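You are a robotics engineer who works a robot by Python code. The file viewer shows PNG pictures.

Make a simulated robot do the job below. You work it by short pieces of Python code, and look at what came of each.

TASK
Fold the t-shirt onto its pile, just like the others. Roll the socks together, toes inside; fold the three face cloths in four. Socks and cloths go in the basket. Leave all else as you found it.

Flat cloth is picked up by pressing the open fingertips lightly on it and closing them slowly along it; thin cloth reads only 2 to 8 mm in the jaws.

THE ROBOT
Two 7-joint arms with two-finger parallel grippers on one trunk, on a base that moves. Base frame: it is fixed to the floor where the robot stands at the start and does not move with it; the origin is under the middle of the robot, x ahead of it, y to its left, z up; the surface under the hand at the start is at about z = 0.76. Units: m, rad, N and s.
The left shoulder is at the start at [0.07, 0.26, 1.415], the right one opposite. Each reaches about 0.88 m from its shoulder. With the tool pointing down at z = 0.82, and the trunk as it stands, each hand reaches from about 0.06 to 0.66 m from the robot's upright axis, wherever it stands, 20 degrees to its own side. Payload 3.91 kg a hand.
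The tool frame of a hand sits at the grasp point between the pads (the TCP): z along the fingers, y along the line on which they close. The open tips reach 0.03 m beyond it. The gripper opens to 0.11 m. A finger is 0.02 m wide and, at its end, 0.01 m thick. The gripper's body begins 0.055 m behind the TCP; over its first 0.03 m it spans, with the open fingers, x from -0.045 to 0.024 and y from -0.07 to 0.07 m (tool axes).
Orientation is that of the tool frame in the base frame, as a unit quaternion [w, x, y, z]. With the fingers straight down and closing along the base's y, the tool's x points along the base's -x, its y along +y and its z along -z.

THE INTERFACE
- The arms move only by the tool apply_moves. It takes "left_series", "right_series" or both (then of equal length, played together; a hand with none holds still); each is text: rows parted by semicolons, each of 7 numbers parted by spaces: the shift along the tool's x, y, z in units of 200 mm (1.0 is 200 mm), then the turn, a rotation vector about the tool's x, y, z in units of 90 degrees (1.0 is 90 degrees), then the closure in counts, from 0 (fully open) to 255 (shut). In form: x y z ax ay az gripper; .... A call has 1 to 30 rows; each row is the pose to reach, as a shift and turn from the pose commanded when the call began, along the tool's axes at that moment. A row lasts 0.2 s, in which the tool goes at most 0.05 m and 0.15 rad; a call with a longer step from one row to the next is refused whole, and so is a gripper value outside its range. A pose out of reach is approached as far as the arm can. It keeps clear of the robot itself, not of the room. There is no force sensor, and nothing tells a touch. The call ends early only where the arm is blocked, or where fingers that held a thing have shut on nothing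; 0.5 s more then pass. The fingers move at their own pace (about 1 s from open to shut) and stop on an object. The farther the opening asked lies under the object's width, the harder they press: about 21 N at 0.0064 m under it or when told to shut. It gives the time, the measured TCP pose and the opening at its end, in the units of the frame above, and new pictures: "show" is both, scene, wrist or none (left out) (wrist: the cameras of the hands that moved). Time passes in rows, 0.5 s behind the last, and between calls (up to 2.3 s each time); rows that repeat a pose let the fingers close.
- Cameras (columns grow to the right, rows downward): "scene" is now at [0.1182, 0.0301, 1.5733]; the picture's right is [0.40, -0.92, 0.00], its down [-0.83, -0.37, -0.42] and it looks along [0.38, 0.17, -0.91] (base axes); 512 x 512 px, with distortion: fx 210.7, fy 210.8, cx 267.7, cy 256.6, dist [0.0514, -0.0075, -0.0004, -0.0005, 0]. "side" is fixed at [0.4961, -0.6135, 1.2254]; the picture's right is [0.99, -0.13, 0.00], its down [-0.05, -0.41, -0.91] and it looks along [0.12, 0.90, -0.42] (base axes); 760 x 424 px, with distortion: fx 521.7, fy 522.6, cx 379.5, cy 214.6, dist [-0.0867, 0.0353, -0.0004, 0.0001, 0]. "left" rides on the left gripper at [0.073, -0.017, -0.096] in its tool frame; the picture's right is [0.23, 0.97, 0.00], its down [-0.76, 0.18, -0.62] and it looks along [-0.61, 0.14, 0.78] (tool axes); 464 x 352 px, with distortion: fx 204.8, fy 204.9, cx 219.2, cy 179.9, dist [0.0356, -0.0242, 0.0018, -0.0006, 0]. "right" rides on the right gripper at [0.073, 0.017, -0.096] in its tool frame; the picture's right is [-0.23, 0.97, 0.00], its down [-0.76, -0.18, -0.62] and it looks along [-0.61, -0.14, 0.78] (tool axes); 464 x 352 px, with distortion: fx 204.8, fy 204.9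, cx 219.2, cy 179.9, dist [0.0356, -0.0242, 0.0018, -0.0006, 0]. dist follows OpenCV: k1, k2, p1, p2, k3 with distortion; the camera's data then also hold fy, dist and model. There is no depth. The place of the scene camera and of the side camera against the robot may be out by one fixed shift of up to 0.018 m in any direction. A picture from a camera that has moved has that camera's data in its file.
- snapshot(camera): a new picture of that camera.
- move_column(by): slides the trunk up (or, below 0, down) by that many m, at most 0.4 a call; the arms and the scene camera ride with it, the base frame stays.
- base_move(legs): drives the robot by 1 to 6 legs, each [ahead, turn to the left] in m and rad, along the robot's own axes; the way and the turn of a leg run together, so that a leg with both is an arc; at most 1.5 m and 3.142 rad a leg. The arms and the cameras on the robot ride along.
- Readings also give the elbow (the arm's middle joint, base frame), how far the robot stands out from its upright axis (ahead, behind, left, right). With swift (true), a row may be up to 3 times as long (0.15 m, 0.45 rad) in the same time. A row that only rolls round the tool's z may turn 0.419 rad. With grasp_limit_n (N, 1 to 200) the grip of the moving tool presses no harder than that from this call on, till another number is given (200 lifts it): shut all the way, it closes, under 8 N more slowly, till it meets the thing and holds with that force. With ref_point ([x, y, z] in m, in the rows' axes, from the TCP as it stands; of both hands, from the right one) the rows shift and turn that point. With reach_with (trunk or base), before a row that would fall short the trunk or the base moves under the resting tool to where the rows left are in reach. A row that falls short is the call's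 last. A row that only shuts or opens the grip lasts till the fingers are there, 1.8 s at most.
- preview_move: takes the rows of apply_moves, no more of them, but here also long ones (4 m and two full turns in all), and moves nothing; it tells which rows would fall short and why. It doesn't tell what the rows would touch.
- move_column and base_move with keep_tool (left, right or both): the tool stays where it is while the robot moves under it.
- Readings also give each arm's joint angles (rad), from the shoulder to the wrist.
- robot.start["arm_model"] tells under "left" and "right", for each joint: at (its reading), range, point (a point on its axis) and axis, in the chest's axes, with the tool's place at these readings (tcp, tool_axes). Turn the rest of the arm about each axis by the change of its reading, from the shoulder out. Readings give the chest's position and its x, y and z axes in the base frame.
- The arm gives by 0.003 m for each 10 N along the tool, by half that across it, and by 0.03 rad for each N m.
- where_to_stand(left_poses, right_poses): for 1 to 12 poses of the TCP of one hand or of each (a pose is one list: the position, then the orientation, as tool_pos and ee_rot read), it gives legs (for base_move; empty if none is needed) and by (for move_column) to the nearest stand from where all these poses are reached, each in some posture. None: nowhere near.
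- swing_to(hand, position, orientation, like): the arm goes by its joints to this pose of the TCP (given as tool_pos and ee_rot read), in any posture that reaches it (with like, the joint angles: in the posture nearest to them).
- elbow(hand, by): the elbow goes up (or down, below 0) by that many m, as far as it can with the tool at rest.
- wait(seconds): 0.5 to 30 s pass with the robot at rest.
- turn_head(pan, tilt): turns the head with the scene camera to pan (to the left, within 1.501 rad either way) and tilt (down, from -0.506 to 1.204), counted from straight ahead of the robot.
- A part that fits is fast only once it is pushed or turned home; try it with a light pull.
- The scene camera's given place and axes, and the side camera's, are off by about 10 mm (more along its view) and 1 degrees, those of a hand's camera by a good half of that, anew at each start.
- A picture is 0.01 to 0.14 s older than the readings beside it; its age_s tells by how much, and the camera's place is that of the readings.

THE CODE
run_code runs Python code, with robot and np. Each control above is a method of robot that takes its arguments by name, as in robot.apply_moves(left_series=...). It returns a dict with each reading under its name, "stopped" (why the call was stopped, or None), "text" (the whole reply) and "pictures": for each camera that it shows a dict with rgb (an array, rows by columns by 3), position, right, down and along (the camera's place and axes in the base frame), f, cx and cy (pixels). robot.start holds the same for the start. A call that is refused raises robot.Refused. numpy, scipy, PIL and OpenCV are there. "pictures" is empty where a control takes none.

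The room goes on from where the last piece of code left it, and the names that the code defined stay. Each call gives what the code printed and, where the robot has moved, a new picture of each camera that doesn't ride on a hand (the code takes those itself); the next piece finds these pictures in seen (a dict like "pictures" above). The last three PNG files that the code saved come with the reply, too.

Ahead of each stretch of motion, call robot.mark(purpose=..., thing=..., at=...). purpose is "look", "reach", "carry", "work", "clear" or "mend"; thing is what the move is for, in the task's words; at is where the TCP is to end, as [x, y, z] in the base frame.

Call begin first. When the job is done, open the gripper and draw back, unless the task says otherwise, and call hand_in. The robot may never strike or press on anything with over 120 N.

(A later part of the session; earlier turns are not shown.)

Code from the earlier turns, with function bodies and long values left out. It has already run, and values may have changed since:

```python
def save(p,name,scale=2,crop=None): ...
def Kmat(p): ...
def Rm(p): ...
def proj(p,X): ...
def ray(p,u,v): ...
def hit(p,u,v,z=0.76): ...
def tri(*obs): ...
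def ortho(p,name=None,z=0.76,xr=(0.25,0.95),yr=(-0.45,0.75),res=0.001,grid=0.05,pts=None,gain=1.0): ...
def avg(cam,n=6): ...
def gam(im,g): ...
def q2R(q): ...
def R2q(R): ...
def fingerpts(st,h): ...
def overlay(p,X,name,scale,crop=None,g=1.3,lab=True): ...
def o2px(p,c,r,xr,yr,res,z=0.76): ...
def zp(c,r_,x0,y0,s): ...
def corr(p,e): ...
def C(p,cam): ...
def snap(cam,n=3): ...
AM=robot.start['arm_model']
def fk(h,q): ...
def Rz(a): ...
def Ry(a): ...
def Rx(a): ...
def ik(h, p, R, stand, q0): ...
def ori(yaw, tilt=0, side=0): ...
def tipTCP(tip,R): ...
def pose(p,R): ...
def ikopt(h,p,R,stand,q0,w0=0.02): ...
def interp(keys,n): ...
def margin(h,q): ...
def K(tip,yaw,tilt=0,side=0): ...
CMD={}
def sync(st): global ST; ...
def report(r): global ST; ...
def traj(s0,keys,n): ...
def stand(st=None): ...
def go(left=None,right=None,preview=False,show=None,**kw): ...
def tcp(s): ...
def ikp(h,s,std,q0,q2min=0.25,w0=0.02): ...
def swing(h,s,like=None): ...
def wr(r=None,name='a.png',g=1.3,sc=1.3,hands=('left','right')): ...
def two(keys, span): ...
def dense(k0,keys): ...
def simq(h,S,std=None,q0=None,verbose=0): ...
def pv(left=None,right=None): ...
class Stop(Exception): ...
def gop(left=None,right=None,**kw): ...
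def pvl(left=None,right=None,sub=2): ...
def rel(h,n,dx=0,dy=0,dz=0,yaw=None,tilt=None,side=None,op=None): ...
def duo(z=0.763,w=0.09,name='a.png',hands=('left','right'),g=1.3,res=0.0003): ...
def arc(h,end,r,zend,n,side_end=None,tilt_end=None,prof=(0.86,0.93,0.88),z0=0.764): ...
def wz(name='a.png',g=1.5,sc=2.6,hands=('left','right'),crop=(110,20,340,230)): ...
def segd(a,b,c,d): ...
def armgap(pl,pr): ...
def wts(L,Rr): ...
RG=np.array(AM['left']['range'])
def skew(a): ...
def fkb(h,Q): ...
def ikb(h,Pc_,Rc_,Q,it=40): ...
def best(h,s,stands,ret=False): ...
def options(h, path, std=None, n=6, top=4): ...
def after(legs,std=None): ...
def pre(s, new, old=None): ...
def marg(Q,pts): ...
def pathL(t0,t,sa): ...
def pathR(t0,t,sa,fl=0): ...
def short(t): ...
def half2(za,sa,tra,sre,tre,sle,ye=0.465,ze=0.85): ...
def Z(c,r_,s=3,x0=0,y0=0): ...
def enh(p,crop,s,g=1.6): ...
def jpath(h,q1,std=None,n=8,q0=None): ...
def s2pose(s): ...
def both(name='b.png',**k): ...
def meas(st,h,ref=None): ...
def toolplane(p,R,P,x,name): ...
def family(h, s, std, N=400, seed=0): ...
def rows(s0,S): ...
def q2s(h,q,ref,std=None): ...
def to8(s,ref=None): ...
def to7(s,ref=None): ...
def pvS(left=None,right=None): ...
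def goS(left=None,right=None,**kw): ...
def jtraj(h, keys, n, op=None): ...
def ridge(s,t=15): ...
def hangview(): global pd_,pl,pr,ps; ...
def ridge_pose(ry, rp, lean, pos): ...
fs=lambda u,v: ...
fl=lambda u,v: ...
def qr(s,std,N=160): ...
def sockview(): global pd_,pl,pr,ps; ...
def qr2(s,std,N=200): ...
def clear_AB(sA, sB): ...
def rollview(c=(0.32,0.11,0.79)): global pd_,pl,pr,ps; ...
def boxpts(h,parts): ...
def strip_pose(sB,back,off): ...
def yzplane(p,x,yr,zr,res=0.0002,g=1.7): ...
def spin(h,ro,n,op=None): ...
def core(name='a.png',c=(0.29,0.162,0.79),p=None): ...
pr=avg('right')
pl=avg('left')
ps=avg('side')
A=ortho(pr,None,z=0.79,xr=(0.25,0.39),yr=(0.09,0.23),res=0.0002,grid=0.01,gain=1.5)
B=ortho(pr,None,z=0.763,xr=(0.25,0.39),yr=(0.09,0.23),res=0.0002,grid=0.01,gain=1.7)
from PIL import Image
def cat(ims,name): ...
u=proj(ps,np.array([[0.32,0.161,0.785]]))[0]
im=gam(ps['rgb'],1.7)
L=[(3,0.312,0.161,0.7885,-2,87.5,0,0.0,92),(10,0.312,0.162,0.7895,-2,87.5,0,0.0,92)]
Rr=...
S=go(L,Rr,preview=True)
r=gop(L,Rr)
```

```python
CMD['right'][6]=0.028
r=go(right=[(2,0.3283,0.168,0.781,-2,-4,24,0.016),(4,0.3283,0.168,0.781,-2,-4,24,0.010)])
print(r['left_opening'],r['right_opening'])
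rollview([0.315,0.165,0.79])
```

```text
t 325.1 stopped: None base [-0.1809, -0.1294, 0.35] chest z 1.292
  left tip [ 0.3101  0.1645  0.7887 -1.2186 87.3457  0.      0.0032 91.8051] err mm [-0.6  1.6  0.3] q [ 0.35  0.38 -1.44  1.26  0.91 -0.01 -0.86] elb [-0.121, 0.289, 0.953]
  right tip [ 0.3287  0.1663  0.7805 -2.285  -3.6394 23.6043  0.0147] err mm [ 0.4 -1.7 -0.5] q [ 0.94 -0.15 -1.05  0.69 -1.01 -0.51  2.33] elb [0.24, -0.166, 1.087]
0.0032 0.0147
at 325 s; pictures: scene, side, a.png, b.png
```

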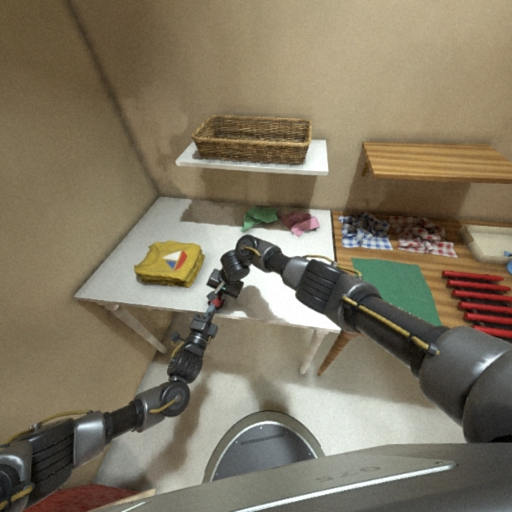

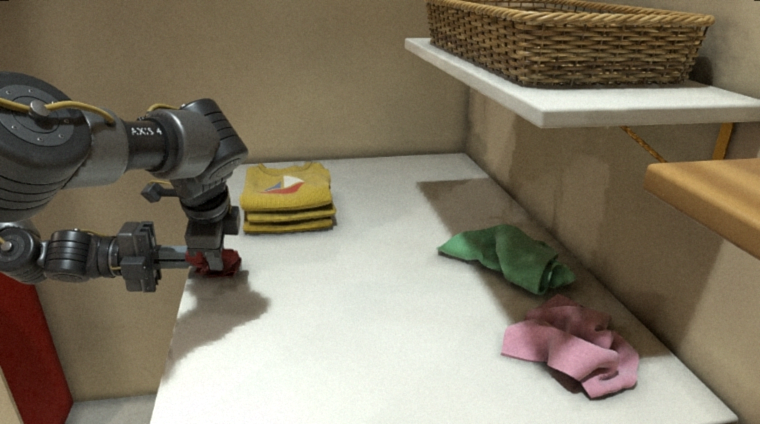

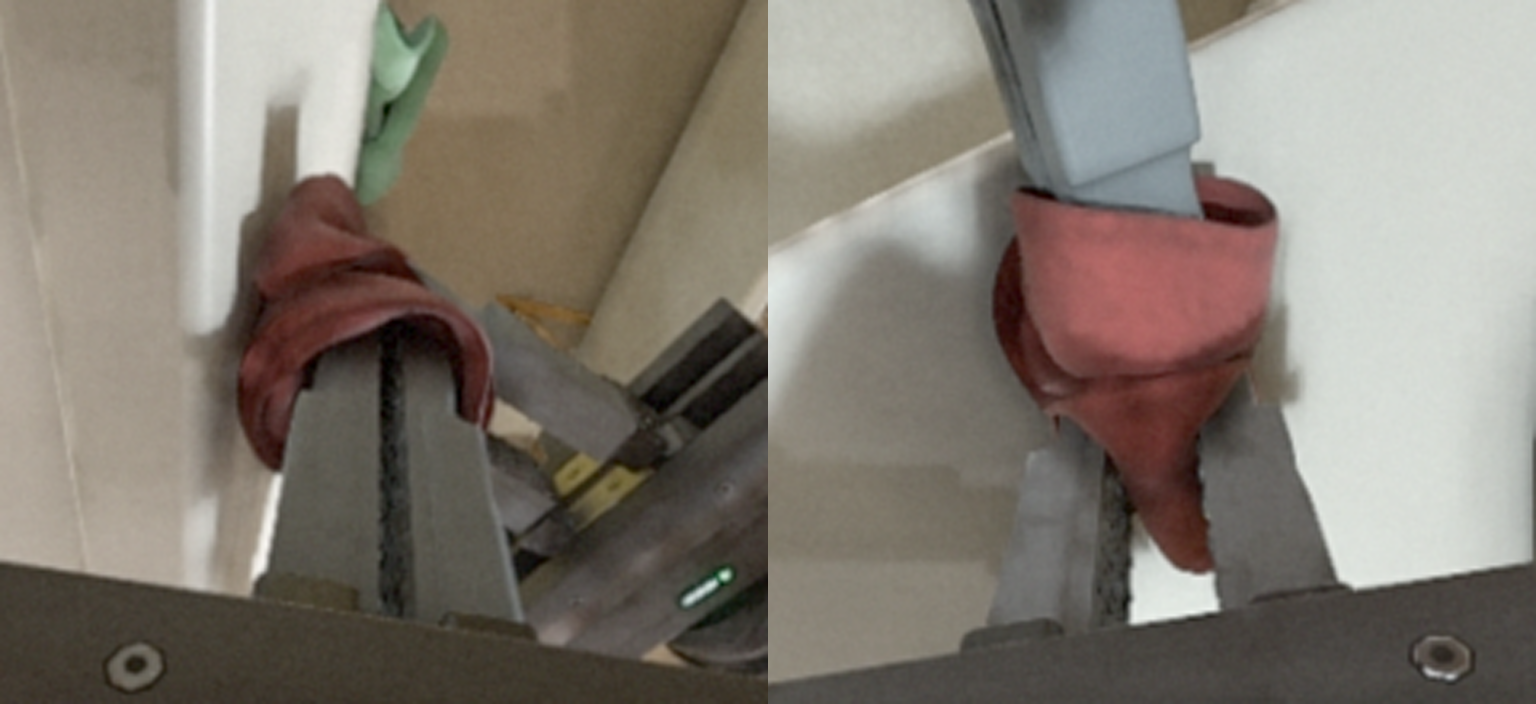

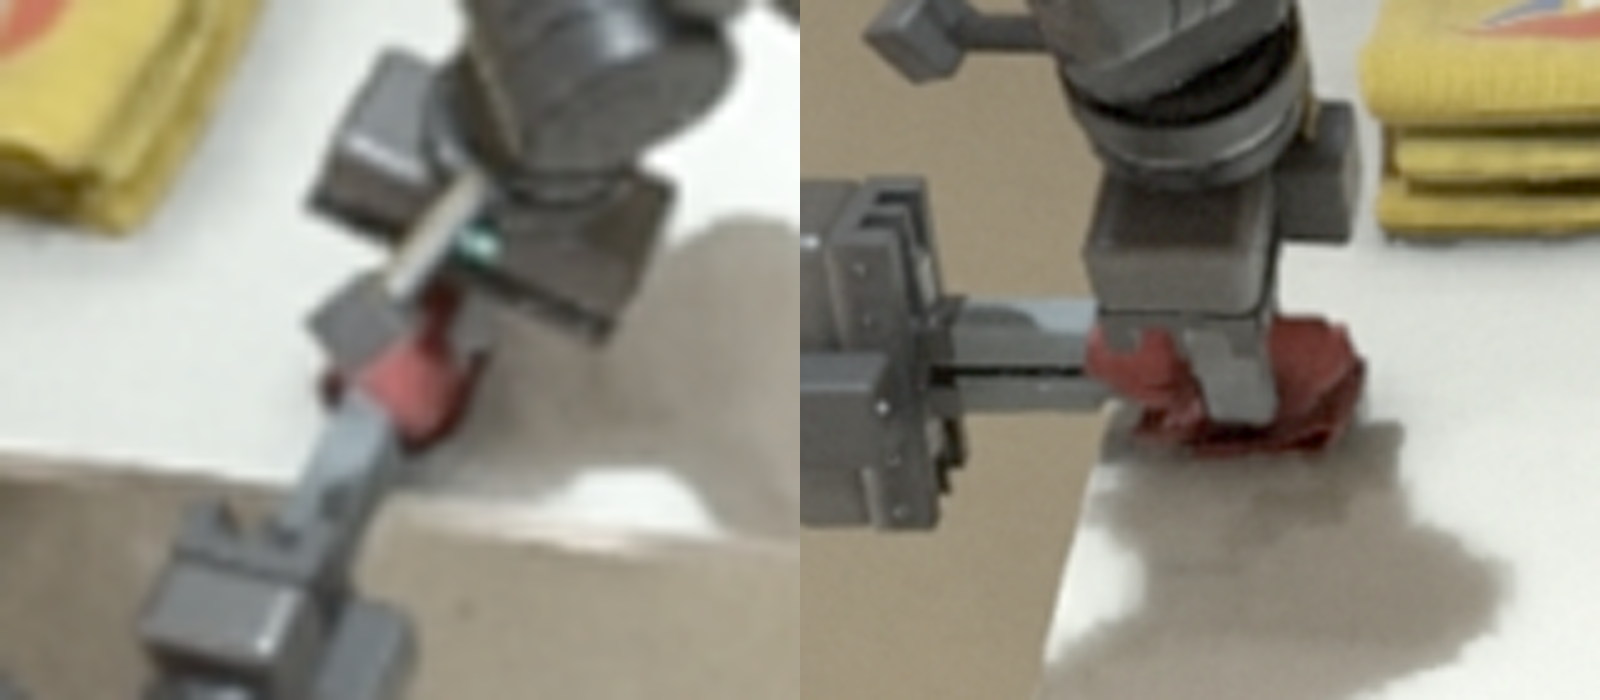

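```python
robot.mark(purpose='clear',thing='socks (left fingers out of the roll)',at=tcp([0.262,0.165,0.790,-2,87.5,0,0.0103,65]))
r=go(left=[(3,0.3100,0.1635,0.7885,-1.5,87.4,0,0.0095,88),(8,0.300,0.164,0.789,-1.5,87.4,0,0.0095,80),(13,0.285,0.164,0.789,-1.5,87.4,0,0.0095,72)])
print(r['left_opening'],r['right_opening'])
rollview([0.315,0.165,0.79]);core('c.png',(0.29,0.163,0.79))
```

```text
t 328.1 stopped: None base [-0.1809, -0.1294, 0.35] chest z 1.2921
  left tip [ 0.2855  0.1636  0.7898 -1.4179 87.265   0.      0.0084 72.0686] err mm [ 0.5 -0.4  0.8] q [ 0.27  0.42 -1.36  1.35  0.87  0.02 -0.6 ] elb [-0.15, 0.293, 0.949]
  right tip [ 0.3279  0.168   0.781  -2.2297 -3.8664 23.826   0.0139] err mm [-0.4 -0.   0. ] q [ 0.94 -0.15 -1.05  0.68 -1.01 -0.5   2.32] elb [0.2399, -0.164, 1.088]
0.0084 0.0139
at 328 s; pictures: scene, side, a.png, b.png, c.png
```

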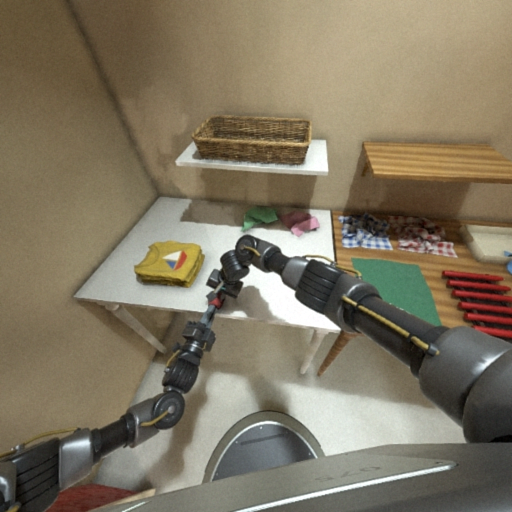

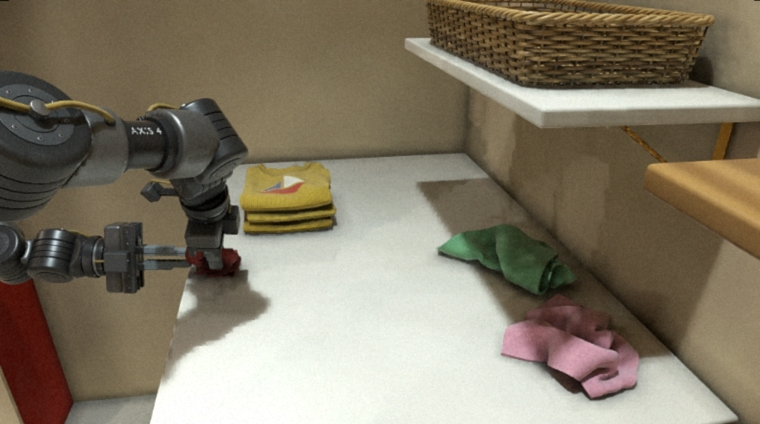

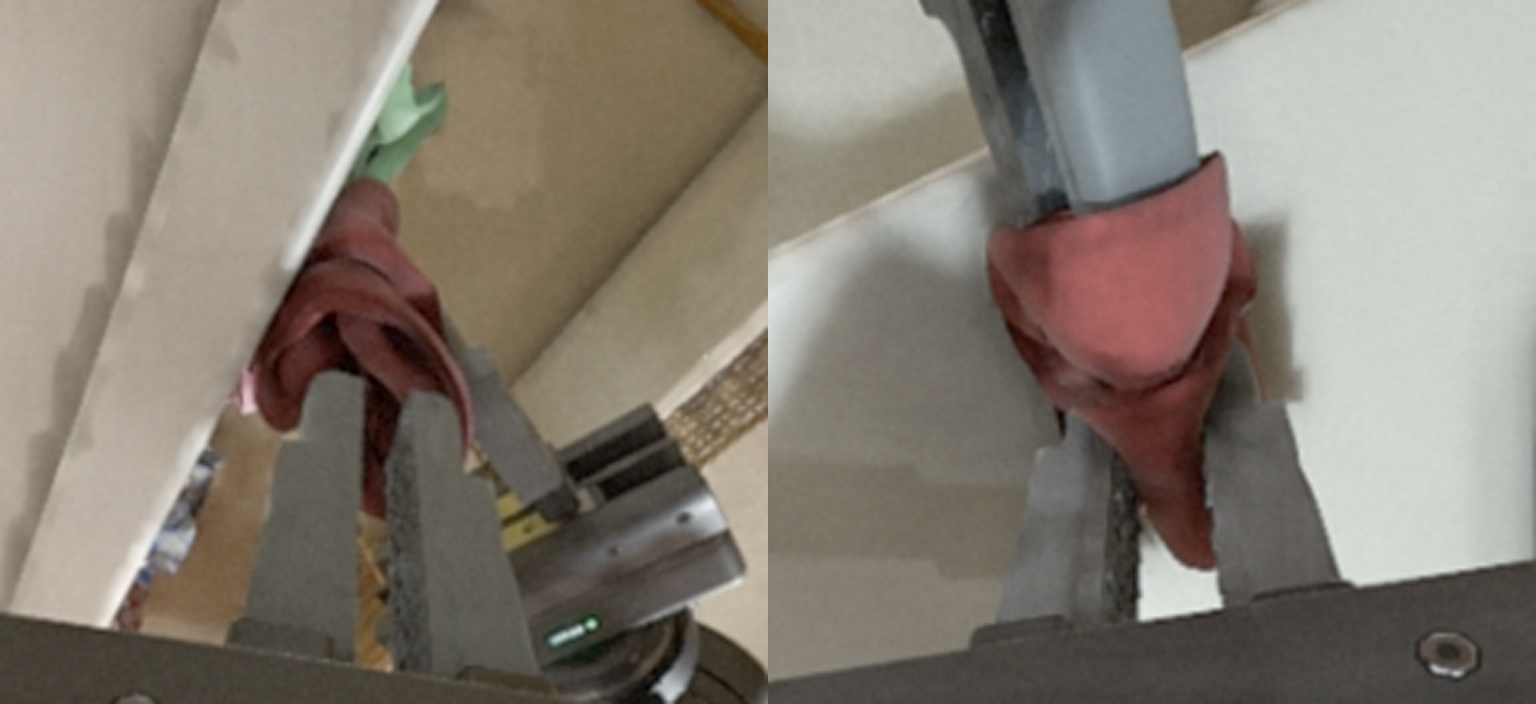

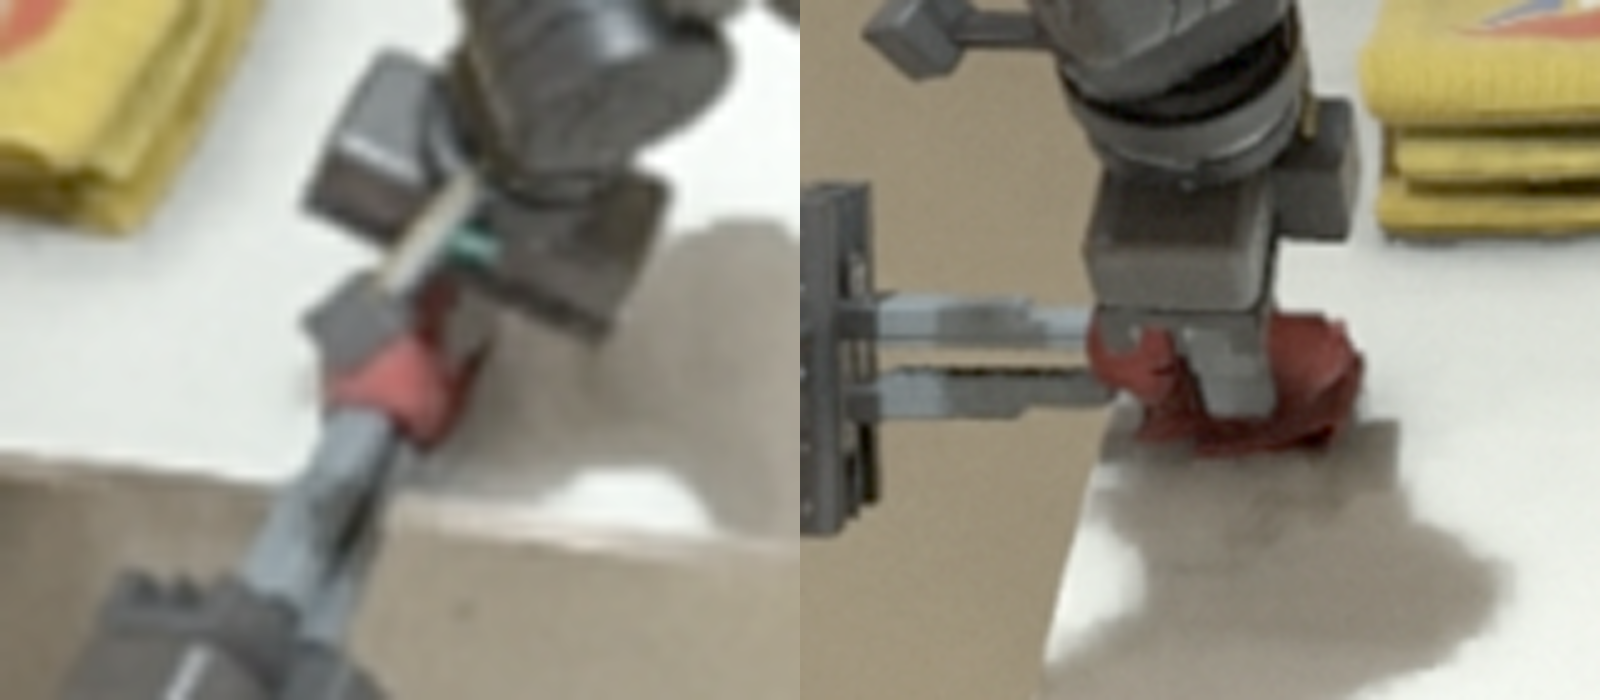

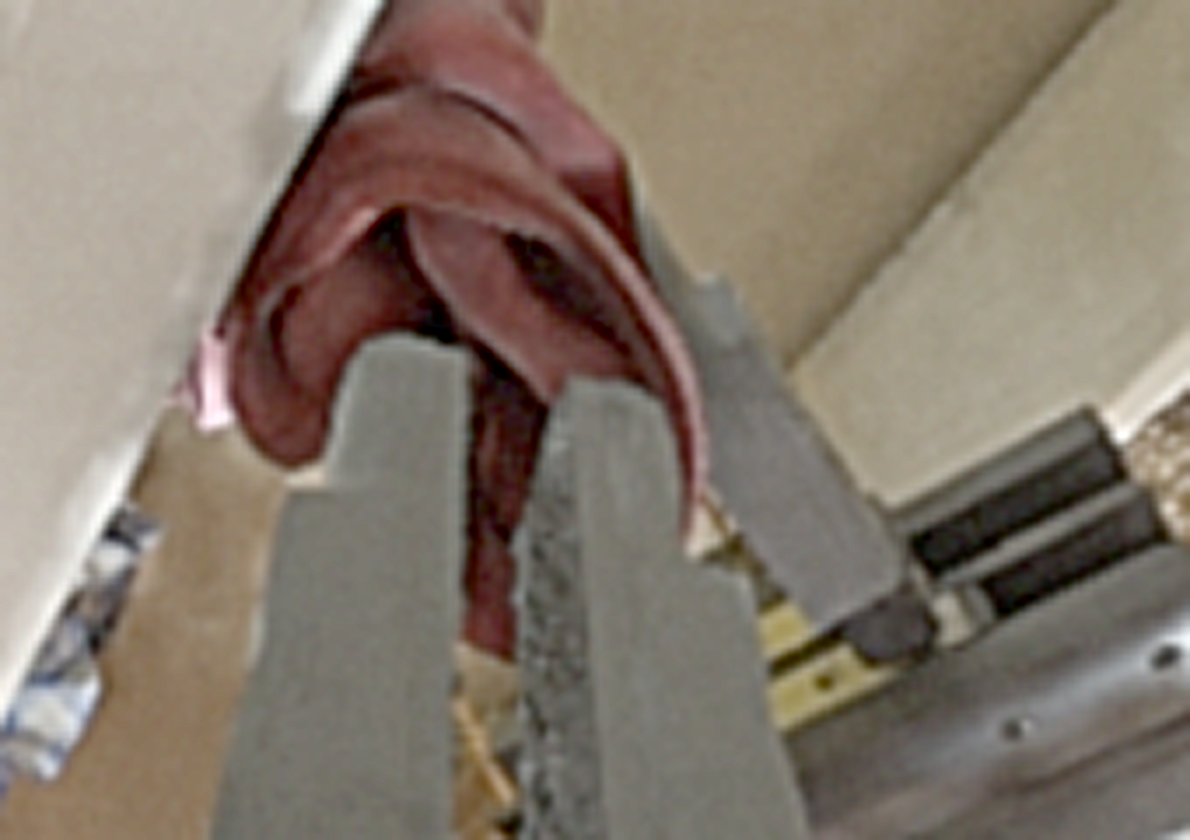

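```python
pS=avg('scene',8);pD=avg('side',8)
def crop(p,box,sc,name,g=1.3):
    im=Image.fromarray(np.array(gam(p['rgb'],g)).astype(np.uint8)).crop(box)
    im=im.resize((im.width*sc,im.height*sc),Image.BICUBIC)
    from PIL import ImageDraw
    d=ImageDraw.Draw(im);st=10 if sc>=5 else 20
    for u in range((box[0]//st+1)*st,box[2],st):
        x=(u-box[0]+0.5)*sc;d.line([(x,0),(x,8)],fill=(0,255,255));d.text((x+2,8),str(u),fill=(0,255,255))
    for v in range((box[1]//st+1)*st,box[3],st):
        y=(v-box[1]+0.5)*sc;d.line([(0,y),(8,y)],fill=(0,255,255));d.text((10,y-5),str(v),fill=(0,255,255))
    im.save(name)
crop(pS,(170,100,340,190),8,'a.png')
crop(pD,(400,0,760,140),4,'b.png')
```

```text
at 328 s; pictures: a.png, b.png
```

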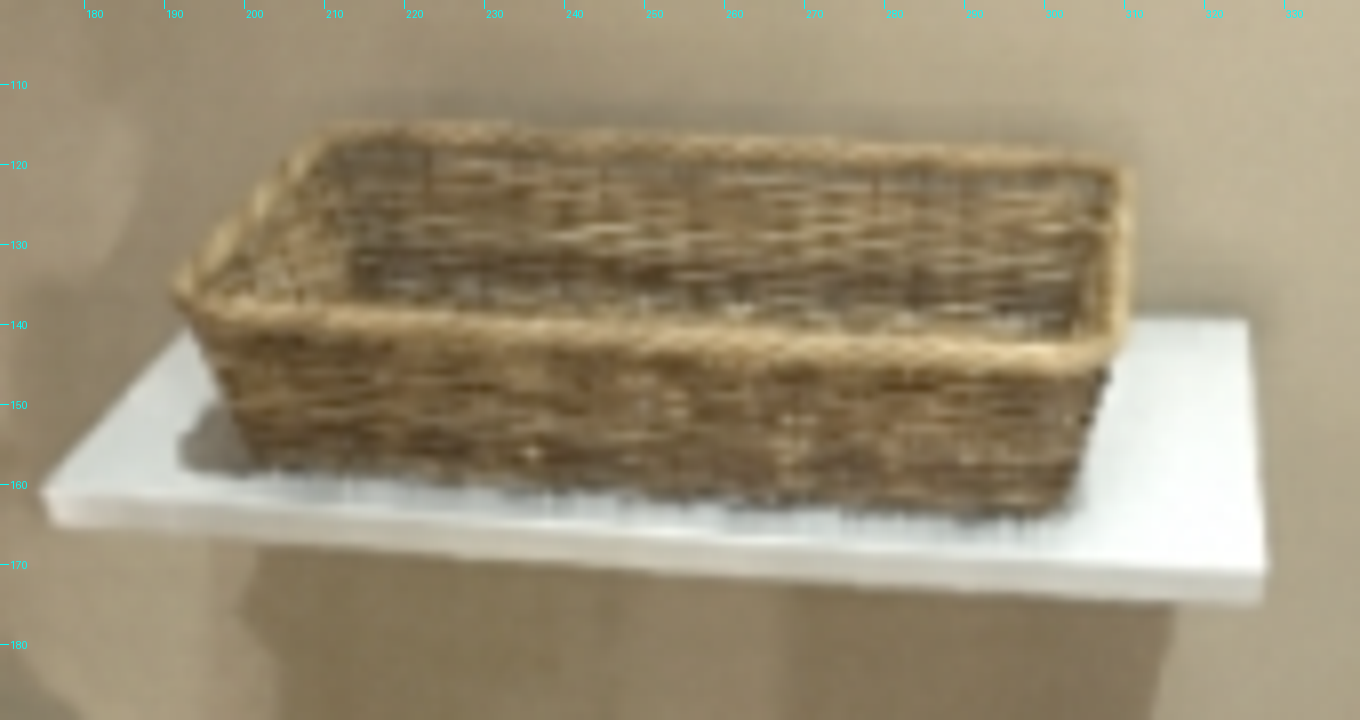

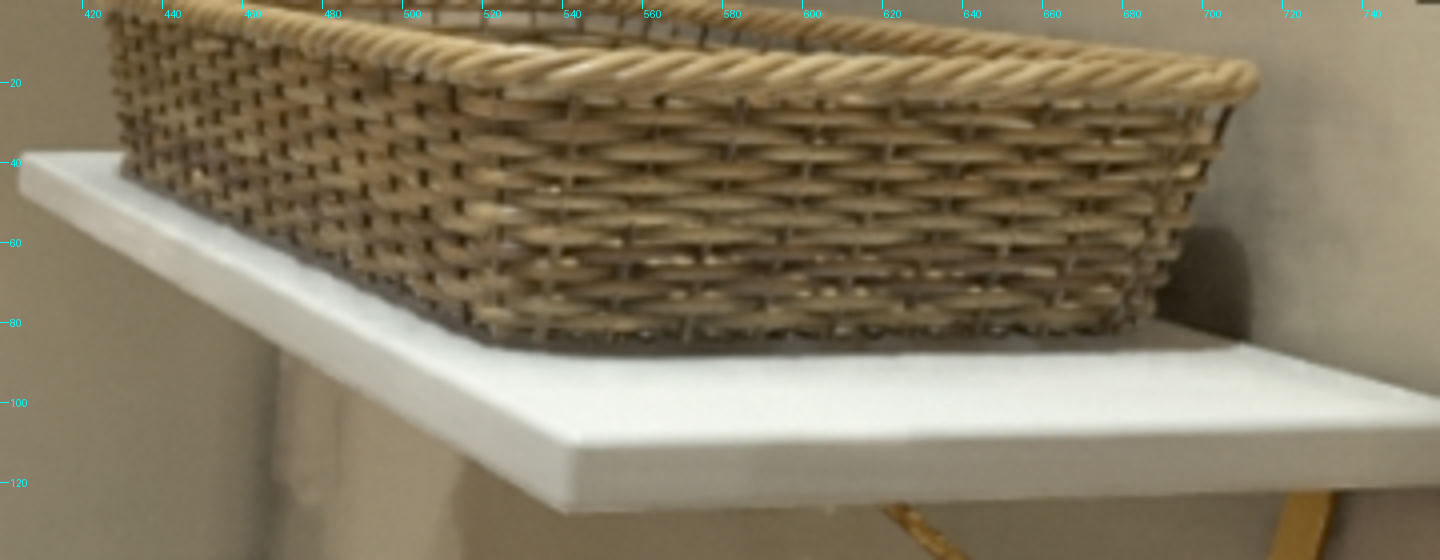

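```python
print('shelf FR',tri((pS,327.3,170.3),(pD,541.5,110.5)))
print('shelf FL',tri((pS,174.5,160.3),(pD,404.5,37.7)))
print('rim FR',tri((pS,307,143.5),(pD,532,17.5)))
print('rim BR',tri((pS,309,120.5),(pD,709,18.5)))
print('foot FR',tri((pS,302.5,163.5),(pD,527,84.5)))
print('foot FL',tri((pS,202,157.5),(pD,430,43)))
for z in (1.19,1.20):
    print(z,[np.round(hit(pS,u,v,z),3) for u,v in((192,137.5),(209.5,115),(310,120),(308.5,144))])
print([np.round(hit(pD,u,v,1.106),3) for u,v in((430,43),(520,83),(535,85),(680,83))])
```

```text
shelf FR (array([ 0.7118, -0.1499,  1.1133]), [array([-0.1,  0.9]), array([ 1.5, -2.6])])
shelf FL (array([0.6727, 0.4048, 1.1184]), [array([-0.1, -1. ]), array([-0.8,  1.5])])
rim FR (array([ 0.7267, -0.0671,  1.1903]), [array([-0.1,  0.4]), array([ 0.5, -1. ])])
rim BR (array([ 0.945 , -0.0556,  1.1913]), [array([-0.1,  0.4]), array([ 0.7, -1.3])])
foot FR (array([ 0.7322, -0.0607,  1.1205]), [array([-0.1,  0.7]), array([ 1. , -1.9])])
foot FL (array([0.7028, 0.3096, 1.1219]), [array([0. , 0.1]), array([ 0.1, -0.1])])
1.19 [array([0.696, 0.325, 1.19 ]), array([0.934, 0.356, 1.19 ]), array([ 0.961, -0.059,  1.19 ]), array([ 0.728, -0.072,  1.19 ])]
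1.2 [array([0.67 , 0.311, 1.2  ]), array([0.9 , 0.34, 1.2 ]), array([ 0.926, -0.06 ,  1.2  ]), array([ 0.701, -0.073,  1.2  ])]
[array([0.734, 0.45 , 1.106]), array([0.753, 0.014, 1.106]), array([ 0.767, -0.001,  1.106]), array([0.97 , 0.003, 1.106])]
at 328 s; pictures: none, as the robot has not moved
```

```python
stands=[(x,y,th,z) for x in(0.04,0.1,0.14) for y in(-0.03,0.05,0.12) for th in(0.06,0.35) for z in(1.42,)]
for nm,s in (('tilt5',[0.80,0.275,1.14,3,5,10,0.01]),('tilt15',[0.80,0.275,1.14,3,15,15,0.01]),('tilt25',[0.80,0.275,1.14,3,25,20,0.01]),('above',[0.76,0.25,1.26,3,25,20,0.01])):
    m=best('right',s,stands);print(nm,np.round(m,2))
print(stands)
print(RG)
```

```text
tilt5 [-0.43 -0.27 -0.35 -0.23 -0.28  0.15 -0.4  -0.23 -0.35  0.05 -0.28  0.06 -0.38 -0.22 -0.32  0.   -0.23  0.02]
tilt15 [-0.41 -0.24 -0.33  0.13 -0.25  0.26 -0.43 -0.08 -0.35  0.15 -0.17  0.08 -0.45  0.   -0.28  0.01 -0.01  0.08]
tilt25 [-0.39 -0.1  -0.32  0.32 -0.15  0.34 -0.37  0.17 -0.23  0.27  0.15  0.22 -0.36  0.27 -0.09  0.2   0.24  0.17]
above [-0.4   0.19 -0.22  0.15  0.19  0.11 -0.32  0.13  0.05  0.07  0.1   0.04 -0.28  0.07  0.1   0.    0.03 -0.21]
[(0.04, -0.03, 0.06, 1.42), (0.04, -0.03, 0.35, 1.42), (0.04, 0.05, 0.06, 1.42), (0.04, 0.05, 0.35, 1.42), (0.04, 0.12, 0.06, 1.42), (0.04, 0.12, 0.35, 1.42), (0.1, -0.03, 0.06, 1.42), (0.1, -0.03, 0.35, 1.42), (0.1, 0.05, 0.06, 1.42), (0.1, 0.05, 0.35, 1.42), (0.1, 0.12, 0.06, 1.42), (0.1, 0.12, 0.35, 1.42), (0.14, -0.03, 0.06, 1.42), (0.14, -0.03, 0.35, 1.42), (0.14, 0.05, 0.06, 1.42), (0.14, 0.05, 0.35, 1.42), (0.14, 0.12, 0.06, 1.42), (0.14, 0.12, 0.35, 1.42)]
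[[-1.1519  2.9671]
 [-0.4014  2.5656]
 [-2.5656  2.5656]
 [ 0.0349  2.5133]
 [-1.4661  1.4661]
 [-2.0071  2.0071]
 [-3.002   3.002 ]]
at 328 s; pictures: none, as the robot has not moved
```

```python
b0=stand();print(b0)
cands=[]
for a in (0.22,0.27,0.32):
    for t in (-0.3,0,0.2,0.35):
        x,y,th,z=after([(a,t)]);cands.append((x,y,th,1.42))
print(np.round(cands,2))
for nm,s in (('L tilt10',[0.80,0.275,1.14,3,10,20,0.01]),('L tilt18',[0.80,0.275,1.14,3,18,20,0.01]),('L above',[0.76,0.25,1.25,3,25,20,0.01]),
             ('B s24',[0.895,0.01,1.14,-87,0,24,0.01]),('B s32',[0.895,0.01,1.14,-87,0,32,0.01]),('B above',[0.80,0.01,1.25,-87,0,32,0.01])):
    m=best('right',s,cands);print(nm,np.round(m,2))
```

```text
(-0.1769, -0.1293, 0.35, 1.2921)
[[ 0.04 -0.09  0.05  1.42]
 [ 0.03 -0.05  0.35  1.42]
 [ 0.02 -0.03  0.55  1.42]
 [ 0.01 -0.02  0.7   1.42]
 [ 0.09 -0.08  0.05  1.42]
 [ 0.08 -0.04  0.35  1.42]
 [ 0.07 -0.01  0.55  1.42]
 [ 0.06  0.01  0.7   1.42]
 [ 0.14 -0.07  0.05  1.42]
 [ 0.12 -0.02  0.35  1.42]
 [ 0.11  0.01  0.55  1.42]
 [ 0.1   0.03  0.7   1.42]]
L tilt10 [-0.44 -0.26 -0.2   0.47 -0.41 -0.22  0.31  0.25 -0.38  0.    0.1   0.13]
L tilt18 [-0.44 -0.24  0.29  0.52 -0.41 -0.06  0.25  0.31 -0.4   0.19  0.12  0.17]
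L above [-0.46 -0.01  0.25  0.16 -0.43  0.19  0.14  0.02 -0.37  0.09  0.01  0.  ]
B s24 [-0.28  0.17  0.52  0.35 -0.24  0.43  0.32  0.23 -0.09  0.32  0.24  0.17]
B s32 [-0.26  0.42  0.53  0.42 -0.21  0.47  0.39  0.33  0.01  0.4   0.33  0.27]
B above [-0.05  0.31  0.22  0.15  0.1   0.23  0.16  0.11  0.22  0.15  0.1   0.07]
at 328 s; pictures: none, as the robot has not moved
```

```python
new=after([(0.22,0.30)]);new=(new[0],new[1],new[2],1.42);print(new)
place=[0.80,0.275,1.14,3,12,20,0.01];above=[0.775,0.26,1.25,3,20,22,0.01];front=[0.66,0.23,1.25,3,25,22,0.01]
o=options('right',[place,above,front],new)
pf=pre(front,new);print(np.round(pf,3))
pl_=pre([0.17,0.40,1.0,37,50,0,0.05],new);print(np.round(pl_,3))
Rr=[(3,*CMD['right']),(6,0.329,0.166,0.82,-2,-3,24,0.010),(11,0.37,0.11,0.95,-6,8,24,0.010),(18,*pf)]
S=traj(CMD['right'],Rr,18);Q=simq('right',S,verbose=2)
S2=traj(np.array(front),[(5,*above),(10,*place)],10);Q2=simq('right',S2,new,Q[-1],verbose=2)
print(pv(right=Rr))
```

```text
(np.float64(0.015444972072431368), np.float64(-0.024221462847896405), 0.6499999999999999, 1.42)
right -0.21 [ 1.12 -0.05  0.2   0.76  0.03 -1.51  0.45] -> [ 0.82 -0.09 -0.07  1.79  0.03 -2.01  0.6 ] elb [0.5  0.04 1.28]
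right -0.22 [ 1.13 -0.01  0.21  0.72 -0.34 -1.49  0.78] -> [ 0.84 -0.26  0.21  1.77 -0.47 -2.01  0.82] elb [0.51 0.02 1.29]
right -0.22 [ 1.16 -0.09  0.21  0.7   0.41 -1.48  0.1 ] -> [ 0.87  0.08 -0.37  1.77  0.58 -2.01  0.36] elb [0.5  0.05 1.3 ]
right -0.24 [ 1.2   0.07  0.13  0.57 -0.7  -1.38  1.14] -> [ 0.92 -0.4   0.5   1.74 -0.91 -2.01  1.  ] elb [0.53 0.01 1.31]
[  0.514  -0.077   1.122 -14.189  25.     22.      0.01 ]
[ 0.096  0.23   0.872 19.811 50.     0.     0.05 ]
r 2 [ 0.95 -0.16 -1.05  0.67 -1.01 -0.49  2.31] 0.0 elb [ 0.24 -0.16  1.09] wr [0.34 0.08 0.98]
r 4 [ 0.95 -0.15 -1.04  0.7  -1.03 -0.51  2.33] 0.0 elb [ 0.24 -0.17  1.09] wr [0.34 0.08 0.99]
r 6 [ 0.96 -0.11 -1.01  0.84 -1.12 -0.58  2.44] 0.0 elb [ 0.25 -0.18  1.09] wr [0.34 0.08 1.02]
r 8 [ 0.99 -0.06 -0.96  1.04 -1.26 -0.67  2.61] 0.0 elb [ 0.27 -0.19  1.1 ] wr [0.33 0.06 1.07]
r 10 [ 1.04  0.   -0.91  1.24 -1.45 -0.76  2.82] 0.0 elb [ 0.28 -0.21  1.12] wr [0.33 0.04 1.12]
r 12 [ 1.19  0.13 -1.07  1.4  -1.45 -0.62  2.98] 0.013 elb [ 0.32 -0.25  1.17] wr [0.35 0.01 1.17]
r 14 [ 1.33  0.3  -1.13  1.49 -1.45 -0.52  2.98] 0.032 elb [ 0.35 -0.3   1.22] wr [ 0.39 -0.05  1.22]
r 16 [ 1.49  0.45 -1.22  1.55 -1.45 -0.43  2.98] 0.032 elb [ 0.36 -0.36  1.27] wr [ 0.42 -0.11  1.27]
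r 18 [ 1.58  0.53 -1.28  1.56 -1.45 -0.39  2.98] 0.026 elb [ 0.36 -0.39  1.3 ] wr [ 0.43 -0.14  1.3 ]
r 2 [ 1.61  0.49 -1.3   1.41 -1.43 -0.37  2.92] 0.0 elb [ 0.6  -0.1   1.44] wr [0.63 0.15 1.44]
r 4 [ 1.64  0.42 -1.33  1.04 -1.33 -0.27  2.65] 0.0 elb [ 0.59 -0.07  1.45] wr [0.69 0.17 1.44]
r 6 [ 1.65  0.33 -1.37  0.76 -1.29 -0.16  2.49] 0.0 elb [ 0.58 -0.04  1.46] wr [0.72 0.18 1.43]
r 8 [ 1.62  0.15 -1.51  0.3  -1.21  0.05  2.27] 0.0 elb [0.54 0.02 1.44] wr [0.75 0.19 1.38]
r 10 [ 1.6   0.07 -2.18  0.28 -0.92  0.61  2.67] 0.0 elb [0.53 0.04 1.41] wr [0.76 0.2  1.34]
step too long right [0.051 0.06 ]
at 328 s; pictures: none, as the robot has not moved
```

```python
def lst(h,s,std,k=7,d=0.35):
    Q,m,pts=best(h,s,[std],True);out=[]
    for q,mm,p in zip(Q,m,pts):
        if mm>-0.05 and all(np.abs(q-o).max()>d for o in out):
            out.append(q);print('  ',round(mm,2),np.round(q,2),'elb',np.round(p[3],2),'wr',np.round(p[5],2))
            if len(out)>=k:break
    return out
for nm,s in(('place',place),('above',above),('above2',[0.78,0.265,1.24,3,25,35,0.01]),('front',front),('front2',[0.68,0.25,1.24,3,35,35,0.01])):
    print(nm);lst('right',s,new)
```

```text
place
   0.4 [ 1.14  0.    0.2   0.71 -0.38 -1.49  0.82] elb [0.52 0.02 1.29] wr [0.76 0.2  1.34]
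   0.32 [ 1.12 -0.05  0.2   0.76  0.03 -1.51  0.45] elb [0.5  0.04 1.28] wr [0.76 0.2  1.34]
   0.28 [ 1.22  0.08  0.1   0.53 -0.74 -1.35  1.2 ] elb [0.54 0.   1.32] wr [0.76 0.2  1.34]
   0.26 [ 1.16 -0.09  0.21  0.7   0.41 -1.48  0.1 ] elb [0.5  0.05 1.3 ] wr [0.76 0.2  1.34]
   0.22 [ 1.27 -0.13  0.33  0.52  0.76 -1.33 -0.26] elb [0.5  0.06 1.34] wr [0.76 0.2  1.34]
above
   0.25 [ 1.72  0.38 -1.55  0.94 -1.22 -0.08  2.65] elb [ 0.58 -0.06  1.47] wr [0.71 0.17 1.44]
   0.24 [ 1.2  -0.06 -0.15  0.97  1.16 -1.77 -0.43] elb [0.5  0.05 1.31] wr [0.71 0.17 1.44]
   0.23 [ 1.07 -0.07  0.12  1.2   0.03 -1.78  0.47] elb [0.49 0.04 1.27] wr [0.71 0.17 1.44]
   0.22 [ 1.09 -0.05 -0.02  1.17  0.47 -1.78  0.14] elb [0.49 0.04 1.27] wr [0.71 0.17 1.44]
   0.22 [ 1.1  -0.09  0.28  1.17 -0.48 -1.78  0.85] elb [0.49 0.04 1.27] wr [0.71 0.17 1.44]
   0.08 [ 1.26  0.    0.38  0.84 -1.39 -1.7   1.67] elb [0.53 0.02 1.33] wr [0.71 0.17 1.44]
   0.0 [ 1.51  0.32 -0.84  0.78 -1.46 -0.6   2.35] elb [ 0.58 -0.04  1.42] wr [0.71 0.17 1.44]
above2
   0.41 [ 1.52  0.55 -1.28  1.17 -1.06 -0.24  2.51] elb [ 0.6  -0.12  1.41] wr [0.71 0.13 1.4 ]
   0.25 [ 1.08 -0.09  0.56  1.15 -1.12 -1.6   1.2 ] elb [0.49 0.03 1.26] wr [0.71 0.14 1.4 ]
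   0.18 [ 1.31  0.45 -0.71  1.09 -1.29 -0.57  2.25] elb [ 0.59 -0.1   1.35] wr [0.71 0.13 1.4 ]
   0.16 [ 1.04 -0.15  0.54  1.26 -0.74 -1.64  0.84] elb [0.47 0.05 1.25] wr [0.71 0.14 1.4 ]
   0.13 [ 1.09 -0.17  0.21  1.19  1.02 -1.62 -0.59] elb [0.47 0.07 1.28] wr [0.71 0.14 1.4 ]
   0.12 [ 1.01 -0.17  0.28  1.31  0.41 -1.65 -0.07] elb [0.46 0.06 1.25] wr [0.71 0.14 1.4 ]
   0.11 [ 1.   -0.18  0.39  1.33 -0.04 -1.65  0.28] elb [0.46 0.05 1.24] wr [0.71 0.14 1.4 ]
front
   0.01 [ 1.95  0.5  -1.91  1.71 -1.08 -0.19 -2.99] elb [ 0.58 -0.12  1.54] wr [0.58 0.14 1.43]
front2
   0.21 [ 0.73 -0.08 -0.15  1.81  0.68 -1.75 -0.03] elb [0.43 0.01 1.16] wr [0.58 0.12 1.39]
   0.18 [ 1.39  0.62 -1.14  1.75 -1.23 -0.65  2.82] elb [ 0.6  -0.15  1.37] wr [0.58 0.12 1.39]
   0.16 [ 0.84  0.06 -0.43  1.74  1.3  -1.83 -0.36] elb [ 0.47 -0.01  1.19] wr [0.58 0.12 1.39]
   0.04 [ 1.67  0.65 -1.62  1.78 -0.96 -0.52  2.96] elb [ 0.61 -0.16  1.45] wr [0.58 0.12 1.39]
   0.01 [ 0.71 -0.22  0.11  1.83  0.05 -1.73  0.31] elb [0.39 0.03 1.16] wr [0.58 0.12 1.39]
   0.0 [ 1.19  0.51 -0.76  1.71 -1.47 -0.79  2.71] elb [ 0.59 -0.12  1.31] wr [0.58 0.12 1.39]
at 328 s; pictures: none, as the robot has not moved
```

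```python
def track(h,path,std,q0,n=5):
    Rb=Rz(std[2]);o=np.array([std[0],std[1],std[3]]);q=np.array([q0],float);out=[];mm=9
    for j,(a,b) in enumerate(zip([path[0]]+list(path[:-1]),path)):
        for t in np.linspace(0,1,n+1)[1:]:
            p,R=s2pose(np.array(a,float)*(1-t)+np.array(b,float)*t)
            q,e,pp=ikb(h,(Rb.T@(p-o))[None],(Rb.T@R)[None],q,10)
            m=marg(q,pp)[0] if e[0]<0.002 else -0.2-e[0]
            if j>0 or t==1: mm=min(mm,m)
        out.append(q[0].copy())
    return mm,np.array(out)
q0=[1.52,0.55,-1.28,1.17,-1.06,-0.24,2.51]
res=[]
for a in (0.22,0.25,0.28,0.31):
    for t in (0.1,0.2,0.3):
        for z in (1.36,1.42):
            x,y,th,_=after([(a,t)]);std=(x,y,th,z)
            m1,Qa=track('right',[[0.78,0.265,1.24,3,22,32,0.01],[0.80,0.275,1.14,3,12,24,0.01]],std,q0)
            m2,Qb=track('right',[[0.78,0.265,1.24,3,22,32,0.01],[0.70,0.2,1.24,-5,35,32,0.01]],std,q0)
            res.append((min(m1,m2),a,t,z,m1,m2,Qa[-1],Qb[-1]))
for r_ in sorted(res,key=lambda r:-r[0])[:8]: print(np.round(r_[:6],2),np.round(r_[6],2),np.round(r_[7],2))
```

```text
[-0.21  0.22  0.2   1.36 -0.21 -0.21] [ 1.65 -0.08 -2.53  0.21 -0.59  0.94  3.  ] [ 1.59  0.48 -1.21  1.65 -1.43 -0.6   3.  ]
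[-0.22  0.22  0.3   1.42  0.01 -0.22] [ 1.57  0.12 -1.85  0.26 -1.02  0.41  2.44] [ 1.46  0.67 -1.22  1.81 -1.37 -0.69  3.  ]
[-0.22  0.25  0.1   1.36 -0.22 -0.22] [ 1.65 -0.22 -2.53  0.2  -0.6   0.93  3.  ] [ 1.57  0.32 -1.18  1.64 -1.47 -0.64  3.  ]
[-0.23  0.22  0.2   1.42 -0.23  0.  ] [ 1.54 -0.08 -2.56  0.18 -0.48  0.89  3.  ] [ 1.51  0.51 -1.31  1.68 -1.27 -0.67  3.  ]
[-0.24  0.25  0.2   1.42  0.   -0.24] [ 1.56 -0.01 -1.76  0.25 -1.06  0.32  2.41] [ 1.43  0.5  -1.17  1.8  -1.46 -0.73  3.  ]
[-0.24  0.25  0.1   1.42 -0.24 -0.21] [ 1.54 -0.22 -2.57  0.18 -0.49  0.88  3.  ] [ 1.49  0.35 -1.27  1.67 -1.33 -0.71  3.  ]
[-0.24  0.22  0.3   1.36  0.03 -0.24] [ 1.67  0.12 -1.9   0.28 -1.1   0.47  2.46] [ 1.58  0.64 -1.19  1.79 -1.47 -0.59  3.  ]
[-0.24  0.28  0.1   1.42 -0.   -0.24] [ 1.56 -0.15 -1.77  0.25 -1.05  0.32  2.44] [ 1.42  0.33 -1.16  1.78 -1.47 -0.77  3.  ]
at 328 s; pictures: none, as the robot has not moved
```

```python
def fam(h,s,std,d=0.3,k=12):
    Q,m,pts=family(h,s,std,600);o=np.argsort(Q[:,2]);out=[]
    for i in o:
        if m[i]>-0.05 and all(np.abs(Q[i]-q)[:6].max()>d for q in out):
            q=Q[i].copy();out.append(q.copy());q[6]=(q[6]+np.pi)%(2*np.pi)-np.pi
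            print('  ',round(m[i],2),np.round(q,2),'elb',np.round(pts[i,3],2),'w',np.round(pts[i,4],2),np.round(pts[i,5],2))
std=after([(0.28,0.2)])[:3]+(1.42,);print(np.round(std,3))
fam('right',[0.80,0.275,1.14,3,12,24,0.01],std)
print();fam('right',[0.78,0.265,1.24,3,22,32,0.01],std)
print(np.round(AM['right']['point'],3));print(np.round(AM['right']['axis'],2))
```

```text
[ 0.075 -0.008  0.55   1.42 ]
   0.0 [ 1.85  0.12 -2.57  1.04 -0.32  0.43 -2.94] elb [ 0.6  -0.02  1.5 ] w [0.72 0.15 1.39] [0.76 0.18 1.34]
   0.31 [ 1.76  0.19 -2.26  0.99 -0.62  0.36  3.09] elb [ 0.61 -0.04  1.47] w [0.72 0.15 1.4 ] [0.76 0.18 1.34]
   0.58 [ 1.66  0.22 -1.92  0.9  -0.88  0.22  2.83] elb [ 0.62 -0.04  1.44] w [0.73 0.16 1.4 ] [0.76 0.18 1.34]
   0.4 [ 1.56  0.23 -1.61  0.8  -1.07  0.04  2.62] elb [ 0.62 -0.04  1.41] w [0.75 0.15 1.41] [0.76 0.18 1.34]
   0.27 [ 1.47  0.21 -1.3   0.72 -1.19 -0.17  2.43] elb [ 0.62 -0.04  1.39] w [0.76 0.14 1.4 ] [0.76 0.18 1.34]
   0.2 [ 1.4   0.18 -1.    0.65 -1.27 -0.4   2.27] elb [ 0.61 -0.03  1.37] w [0.77 0.13 1.4 ] [0.76 0.18 1.34]
   0.16 [ 1.32  0.14 -0.65  0.61 -1.31 -0.69  2.09] elb [ 0.61 -0.03  1.35] w [0.78 0.12 1.38] [0.76 0.18 1.34]
   0.17 [ 1.24  0.09 -0.32  0.62 -1.3  -0.98  1.92] elb [ 0.6  -0.02  1.33] w [0.79 0.11 1.36] [0.76 0.18 1.34]
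   0.26 [ 1.15  0.    0.04  0.7  -1.21 -1.31  1.67] elb [ 0.58 -0.01  1.29] w [0.78 0.11 1.33] [0.76 0.18 1.34]
   0.02 [ 1.02 -0.24  0.1   0.97  0.67 -1.6  -0.1 ] elb [0.51 0.05 1.26] w [0.69 0.19 1.32] [0.76 0.18 1.34]
   0.04 [ 0.98 -0.22  0.13  1.04  0.33 -1.62  0.19] elb [0.51 0.04 1.24] w [0.69 0.17 1.31] [0.76 0.18 1.34]
   -0.02 [ 1.1  -0.27  0.16  0.86  0.97 -1.52 -0.41] elb [0.51 0.07 1.28] w [0.69 0.21 1.34] [0.76 0.18 1.34]
   0.06 [ 0.97 -0.21  0.18  1.06 -0.   -1.63  0.47] elb [0.51 0.04 1.23] w [0.7  0.15 1.3 ] [0.76 0.18 1.34]
   0.09 [ 0.97 -0.19  0.23  1.04 -0.3  -1.63  0.72] elb [0.51 0.03 1.24] w [0.71 0.14 1.3 ] [0.76 0.18 1.34]
   0.14 [ 1.01 -0.16  0.28  0.98 -0.66 -1.6   1.03] elb [0.53 0.02 1.24] w [0.73 0.12 1.3 ] [0.76 0.18 1.34]
   -0.05 [ 1.65 -0.35  1.95  0.74  1.16 -0.1  -1.55] elb [0.53 0.08 1.44] w [0.75 0.16 1.41] [0.76 0.18 1.34]
   0.03 [ 1.74 -0.31  2.28  0.84  1.01  0.11 -1.76] elb [0.53 0.08 1.46] w [0.75 0.14 1.4 ] [0.76 0.18 1.34]

   0.0 [ 2.1   0.23 -2.57  1.43 -0.25  0.15 -2.93] elb [ 0.59 -0.08  1.59] w [0.68 0.1  1.47] [0.72 0.14 1.41]
   0.32 [ 1.99  0.35 -2.25  1.41 -0.54  0.09 -3.13] elb [ 0.62 -0.11  1.55] w [0.69 0.1  1.47] [0.72 0.14 1.41]
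   0.62 [ 1.85  0.42 -1.95  1.38 -0.76  0.    2.99] elb [ 0.63 -0.12  1.51] w [0.69 0.1  1.47] [0.72 0.14 1.41]
   0.48 [ 1.69  0.45 -1.61  1.33 -0.99 -0.13  2.83] elb [ 0.64 -0.12  1.46] w [0.7  0.1  1.48] [0.72 0.14 1.41]
   0.3 [ 1.55  0.43 -1.3   1.28 -1.16 -0.27  2.69] elb [ 0.64 -0.12  1.42] w [0.71 0.1  1.47] [0.72 0.14 1.41]
   0.15 [ 1.42  0.38 -1.    1.23 -1.32 -0.45  2.57] elb [ 0.64 -0.11  1.38] w [0.73 0.09 1.47] [0.72 0.14 1.41]
   0.0 [ 1.31  0.3  -0.69  1.18 -1.46 -0.65  2.45] elb [ 0.63 -0.08  1.35] w [0.74 0.09 1.46] [0.72 0.14 1.41]
   0.0 [ 1.09 -0.15 -0.23  1.18  1.47 -1.86 -0.69] elb [0.53 0.04 1.27] w [0.66 0.19 1.4 ] [0.72 0.15 1.41]
   0.12 [ 1.02 -0.17 -0.15  1.29  1.14 -1.81 -0.43] elb [0.52 0.04 1.25] w [0.65 0.18 1.39] [0.72 0.14 1.41]
   0.08 [ 0.97 -0.2  -0.06  1.37  0.81 -1.79 -0.18] elb [0.51 0.04 1.24] w [0.65 0.16 1.38] [0.72 0.15 1.41]
   0.03 [ 0.94 -0.23  0.03  1.41  0.49 -1.77  0.04] elb [0.5  0.04 1.23] w [0.65 0.15 1.37] [0.72 0.14 1.41]
   -0.02 [ 0.93 -0.26  0.16  1.44  0.13 -1.77  0.29] elb [0.49 0.05 1.22] w [0.66 0.13 1.36] [0.72 0.14 1.41]
   -0.05 [ 2.07 -0.39  2.49  1.35  0.89 -0.07 -2.14] elb [0.48 0.08 1.57] w [0.7  0.11 1.48] [0.72 0.14 1.41]
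[[ 0.07  -0.188  0.   ]
 [ 0.07  -0.26   0.   ]
 [ 0.12  -0.244 -0.1  ]
 [ 0.264 -0.196 -0.32 ]
 [ 0.476 -0.121 -0.254]
 [ 0.544 -0.1   -0.222]
 [ 0.544 -0.1   -0.278]]
[[ 0.   -1.   -0.  ]
 [-0.89  0.   -0.45]
 [ 0.45  0.15 -0.88]
 [ 0.33 -0.94  0.01]
 [ 0.39  0.12 -0.91]
 [ 0.3  -0.95 -0.  ]
 [ 0.    0.   -1.  ]]
at 328 s; pictures: none, as the robot has not moved
```

```python
new=after([(0.28,0.2)])[:3]+(1.42,)
carry=[0.72,0.25,1.27,15,28,33,0.010]
fam('right',carry,new)
pf=pre(carry,new);print(np.round(pf,3))
Rr=[(3,*CMD['right']),(6,0.329,0.166,0.82,-2,-3,24,0.010),(12,0.39,0.11,0.97,1,12,29,0.010),(20,*pf)]
S=traj(CMD['right'],Rr,20);Q=simq('right',S,verbose=4)
L=[(3,0.245,0.165,0.791,-1.5,87,0,0.0095,70),(8,0.19,0.18,0.81,4,78,0,0.02,48),(14,0.13,0.21,0.85,14,60,0,0.04,14),(19,0.10,0.23,0.87,20,50,0,0.05,0)]
S=traj(CMD['left'],L,20);Q=simq('left',S,verbose=4)
print(pv(L,Rr))
```

```text
0.0 [ 2.23  0.31 -2.57  1.71 -0.18  0.02 -3.11] elb [ 0.58 -0.12  1.62] w [0.65 0.06 1.49] [0.67 0.11 1.43]
   0.31 [ 2.09  0.45 -2.25  1.7  -0.46 -0.02  3.03] elb [ 0.61 -0.15  1.58] w [0.65 0.06 1.49] [0.67 0.11 1.43]
   0.63 [ 1.93  0.53 -1.93  1.67 -0.72 -0.08  2.9 ] elb [ 0.63 -0.17  1.53] w [0.65 0.06 1.49] [0.67 0.11 1.43]
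   0.53 [ 1.76  0.56 -1.63  1.65 -0.93 -0.15  2.79] elb [ 0.64 -0.17  1.48] w [0.66 0.06 1.49] [0.67 0.11 1.43]
   0.31 [ 1.57  0.55 -1.29  1.61 -1.16 -0.26  2.69] elb [ 0.65 -0.16  1.43] w [0.67 0.06 1.49] [0.67 0.11 1.43]
   0.1 [ 1.41  0.48 -0.98  1.57 -1.37 -0.39  2.6 ] elb [ 0.64 -0.14  1.38] w [0.68 0.06 1.49] [0.67 0.11 1.43]
   0.0 [ 0.9  -0.14 -0.19  1.66  0.88 -2.01 -0.32] elb [0.51 0.02 1.21] w [0.61 0.13 1.39] [0.67 0.11 1.43]
   0.01 [ 0.87 -0.23 -0.02  1.69  0.55 -1.97 -0.16] elb [0.48 0.04 1.21] w [0.61 0.12 1.38] [0.67 0.11 1.43]
[ 0.507 -0.005  1.142  3.541 28.    33.     0.01 ]
r 4 [ 0.95 -0.15 -1.04  0.7  -1.03 -0.51  2.33] 0.0 elb [ 0.24 -0.17  1.09] wr [0.34 0.08 0.99]
r 8 [ 0.99 -0.05 -0.97  1.03 -1.23 -0.65  2.55] 0.0 elb [ 0.27 -0.2   1.1 ] wr [0.34 0.06 1.06]
r 12 [ 1.07  0.11 -0.89  1.38 -1.43 -0.7   2.69] 0.0 elb [ 0.31 -0.25  1.13] wr [0.35 0.   1.16]
r 16 [ 1.27  0.33 -0.92  1.56 -1.44 -0.53  2.71] 0.0 elb [ 0.35 -0.32  1.2 ] wr [ 0.39 -0.07  1.25]
r 20 [ 1.36  0.45 -0.86  1.56 -1.44 -0.45  2.57] 0.0 elb [ 0.35 -0.36  1.24] wr [ 0.43 -0.13  1.3 ]
l 4 [ 0.18  0.51 -1.37  1.5   0.93  0.02 -0.59] 0.0 elb [-0.19  0.31  0.95] wr [0.01 0.17 0.81]
l 8 [ 0.08  0.6  -1.31  1.78  0.94 -0.21 -0.41] 0.0 elb [-0.23  0.33  0.96] wr [-0.02  0.16  0.86]
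l 12 [-0.03  0.65 -1.22  2.1   1.02 -0.54 -0.22] 0.0 elb [-0.27  0.33  0.97] wr [-0.05  0.16  0.93]
l 16 [-0.1   0.61 -1.11  2.32  1.22 -0.83 -0.22] 0.0 elb [-0.28  0.31  0.97] wr [-0.06  0.17  0.99]
l 20 [-0.14  0.52 -1.    2.41  1.38 -0.95 -0.37] 0.0 elb [-0.29  0.28  0.95] wr [-0.06  0.17  1.01]
every row is in reach
at 328 s; pictures: scene, side
```

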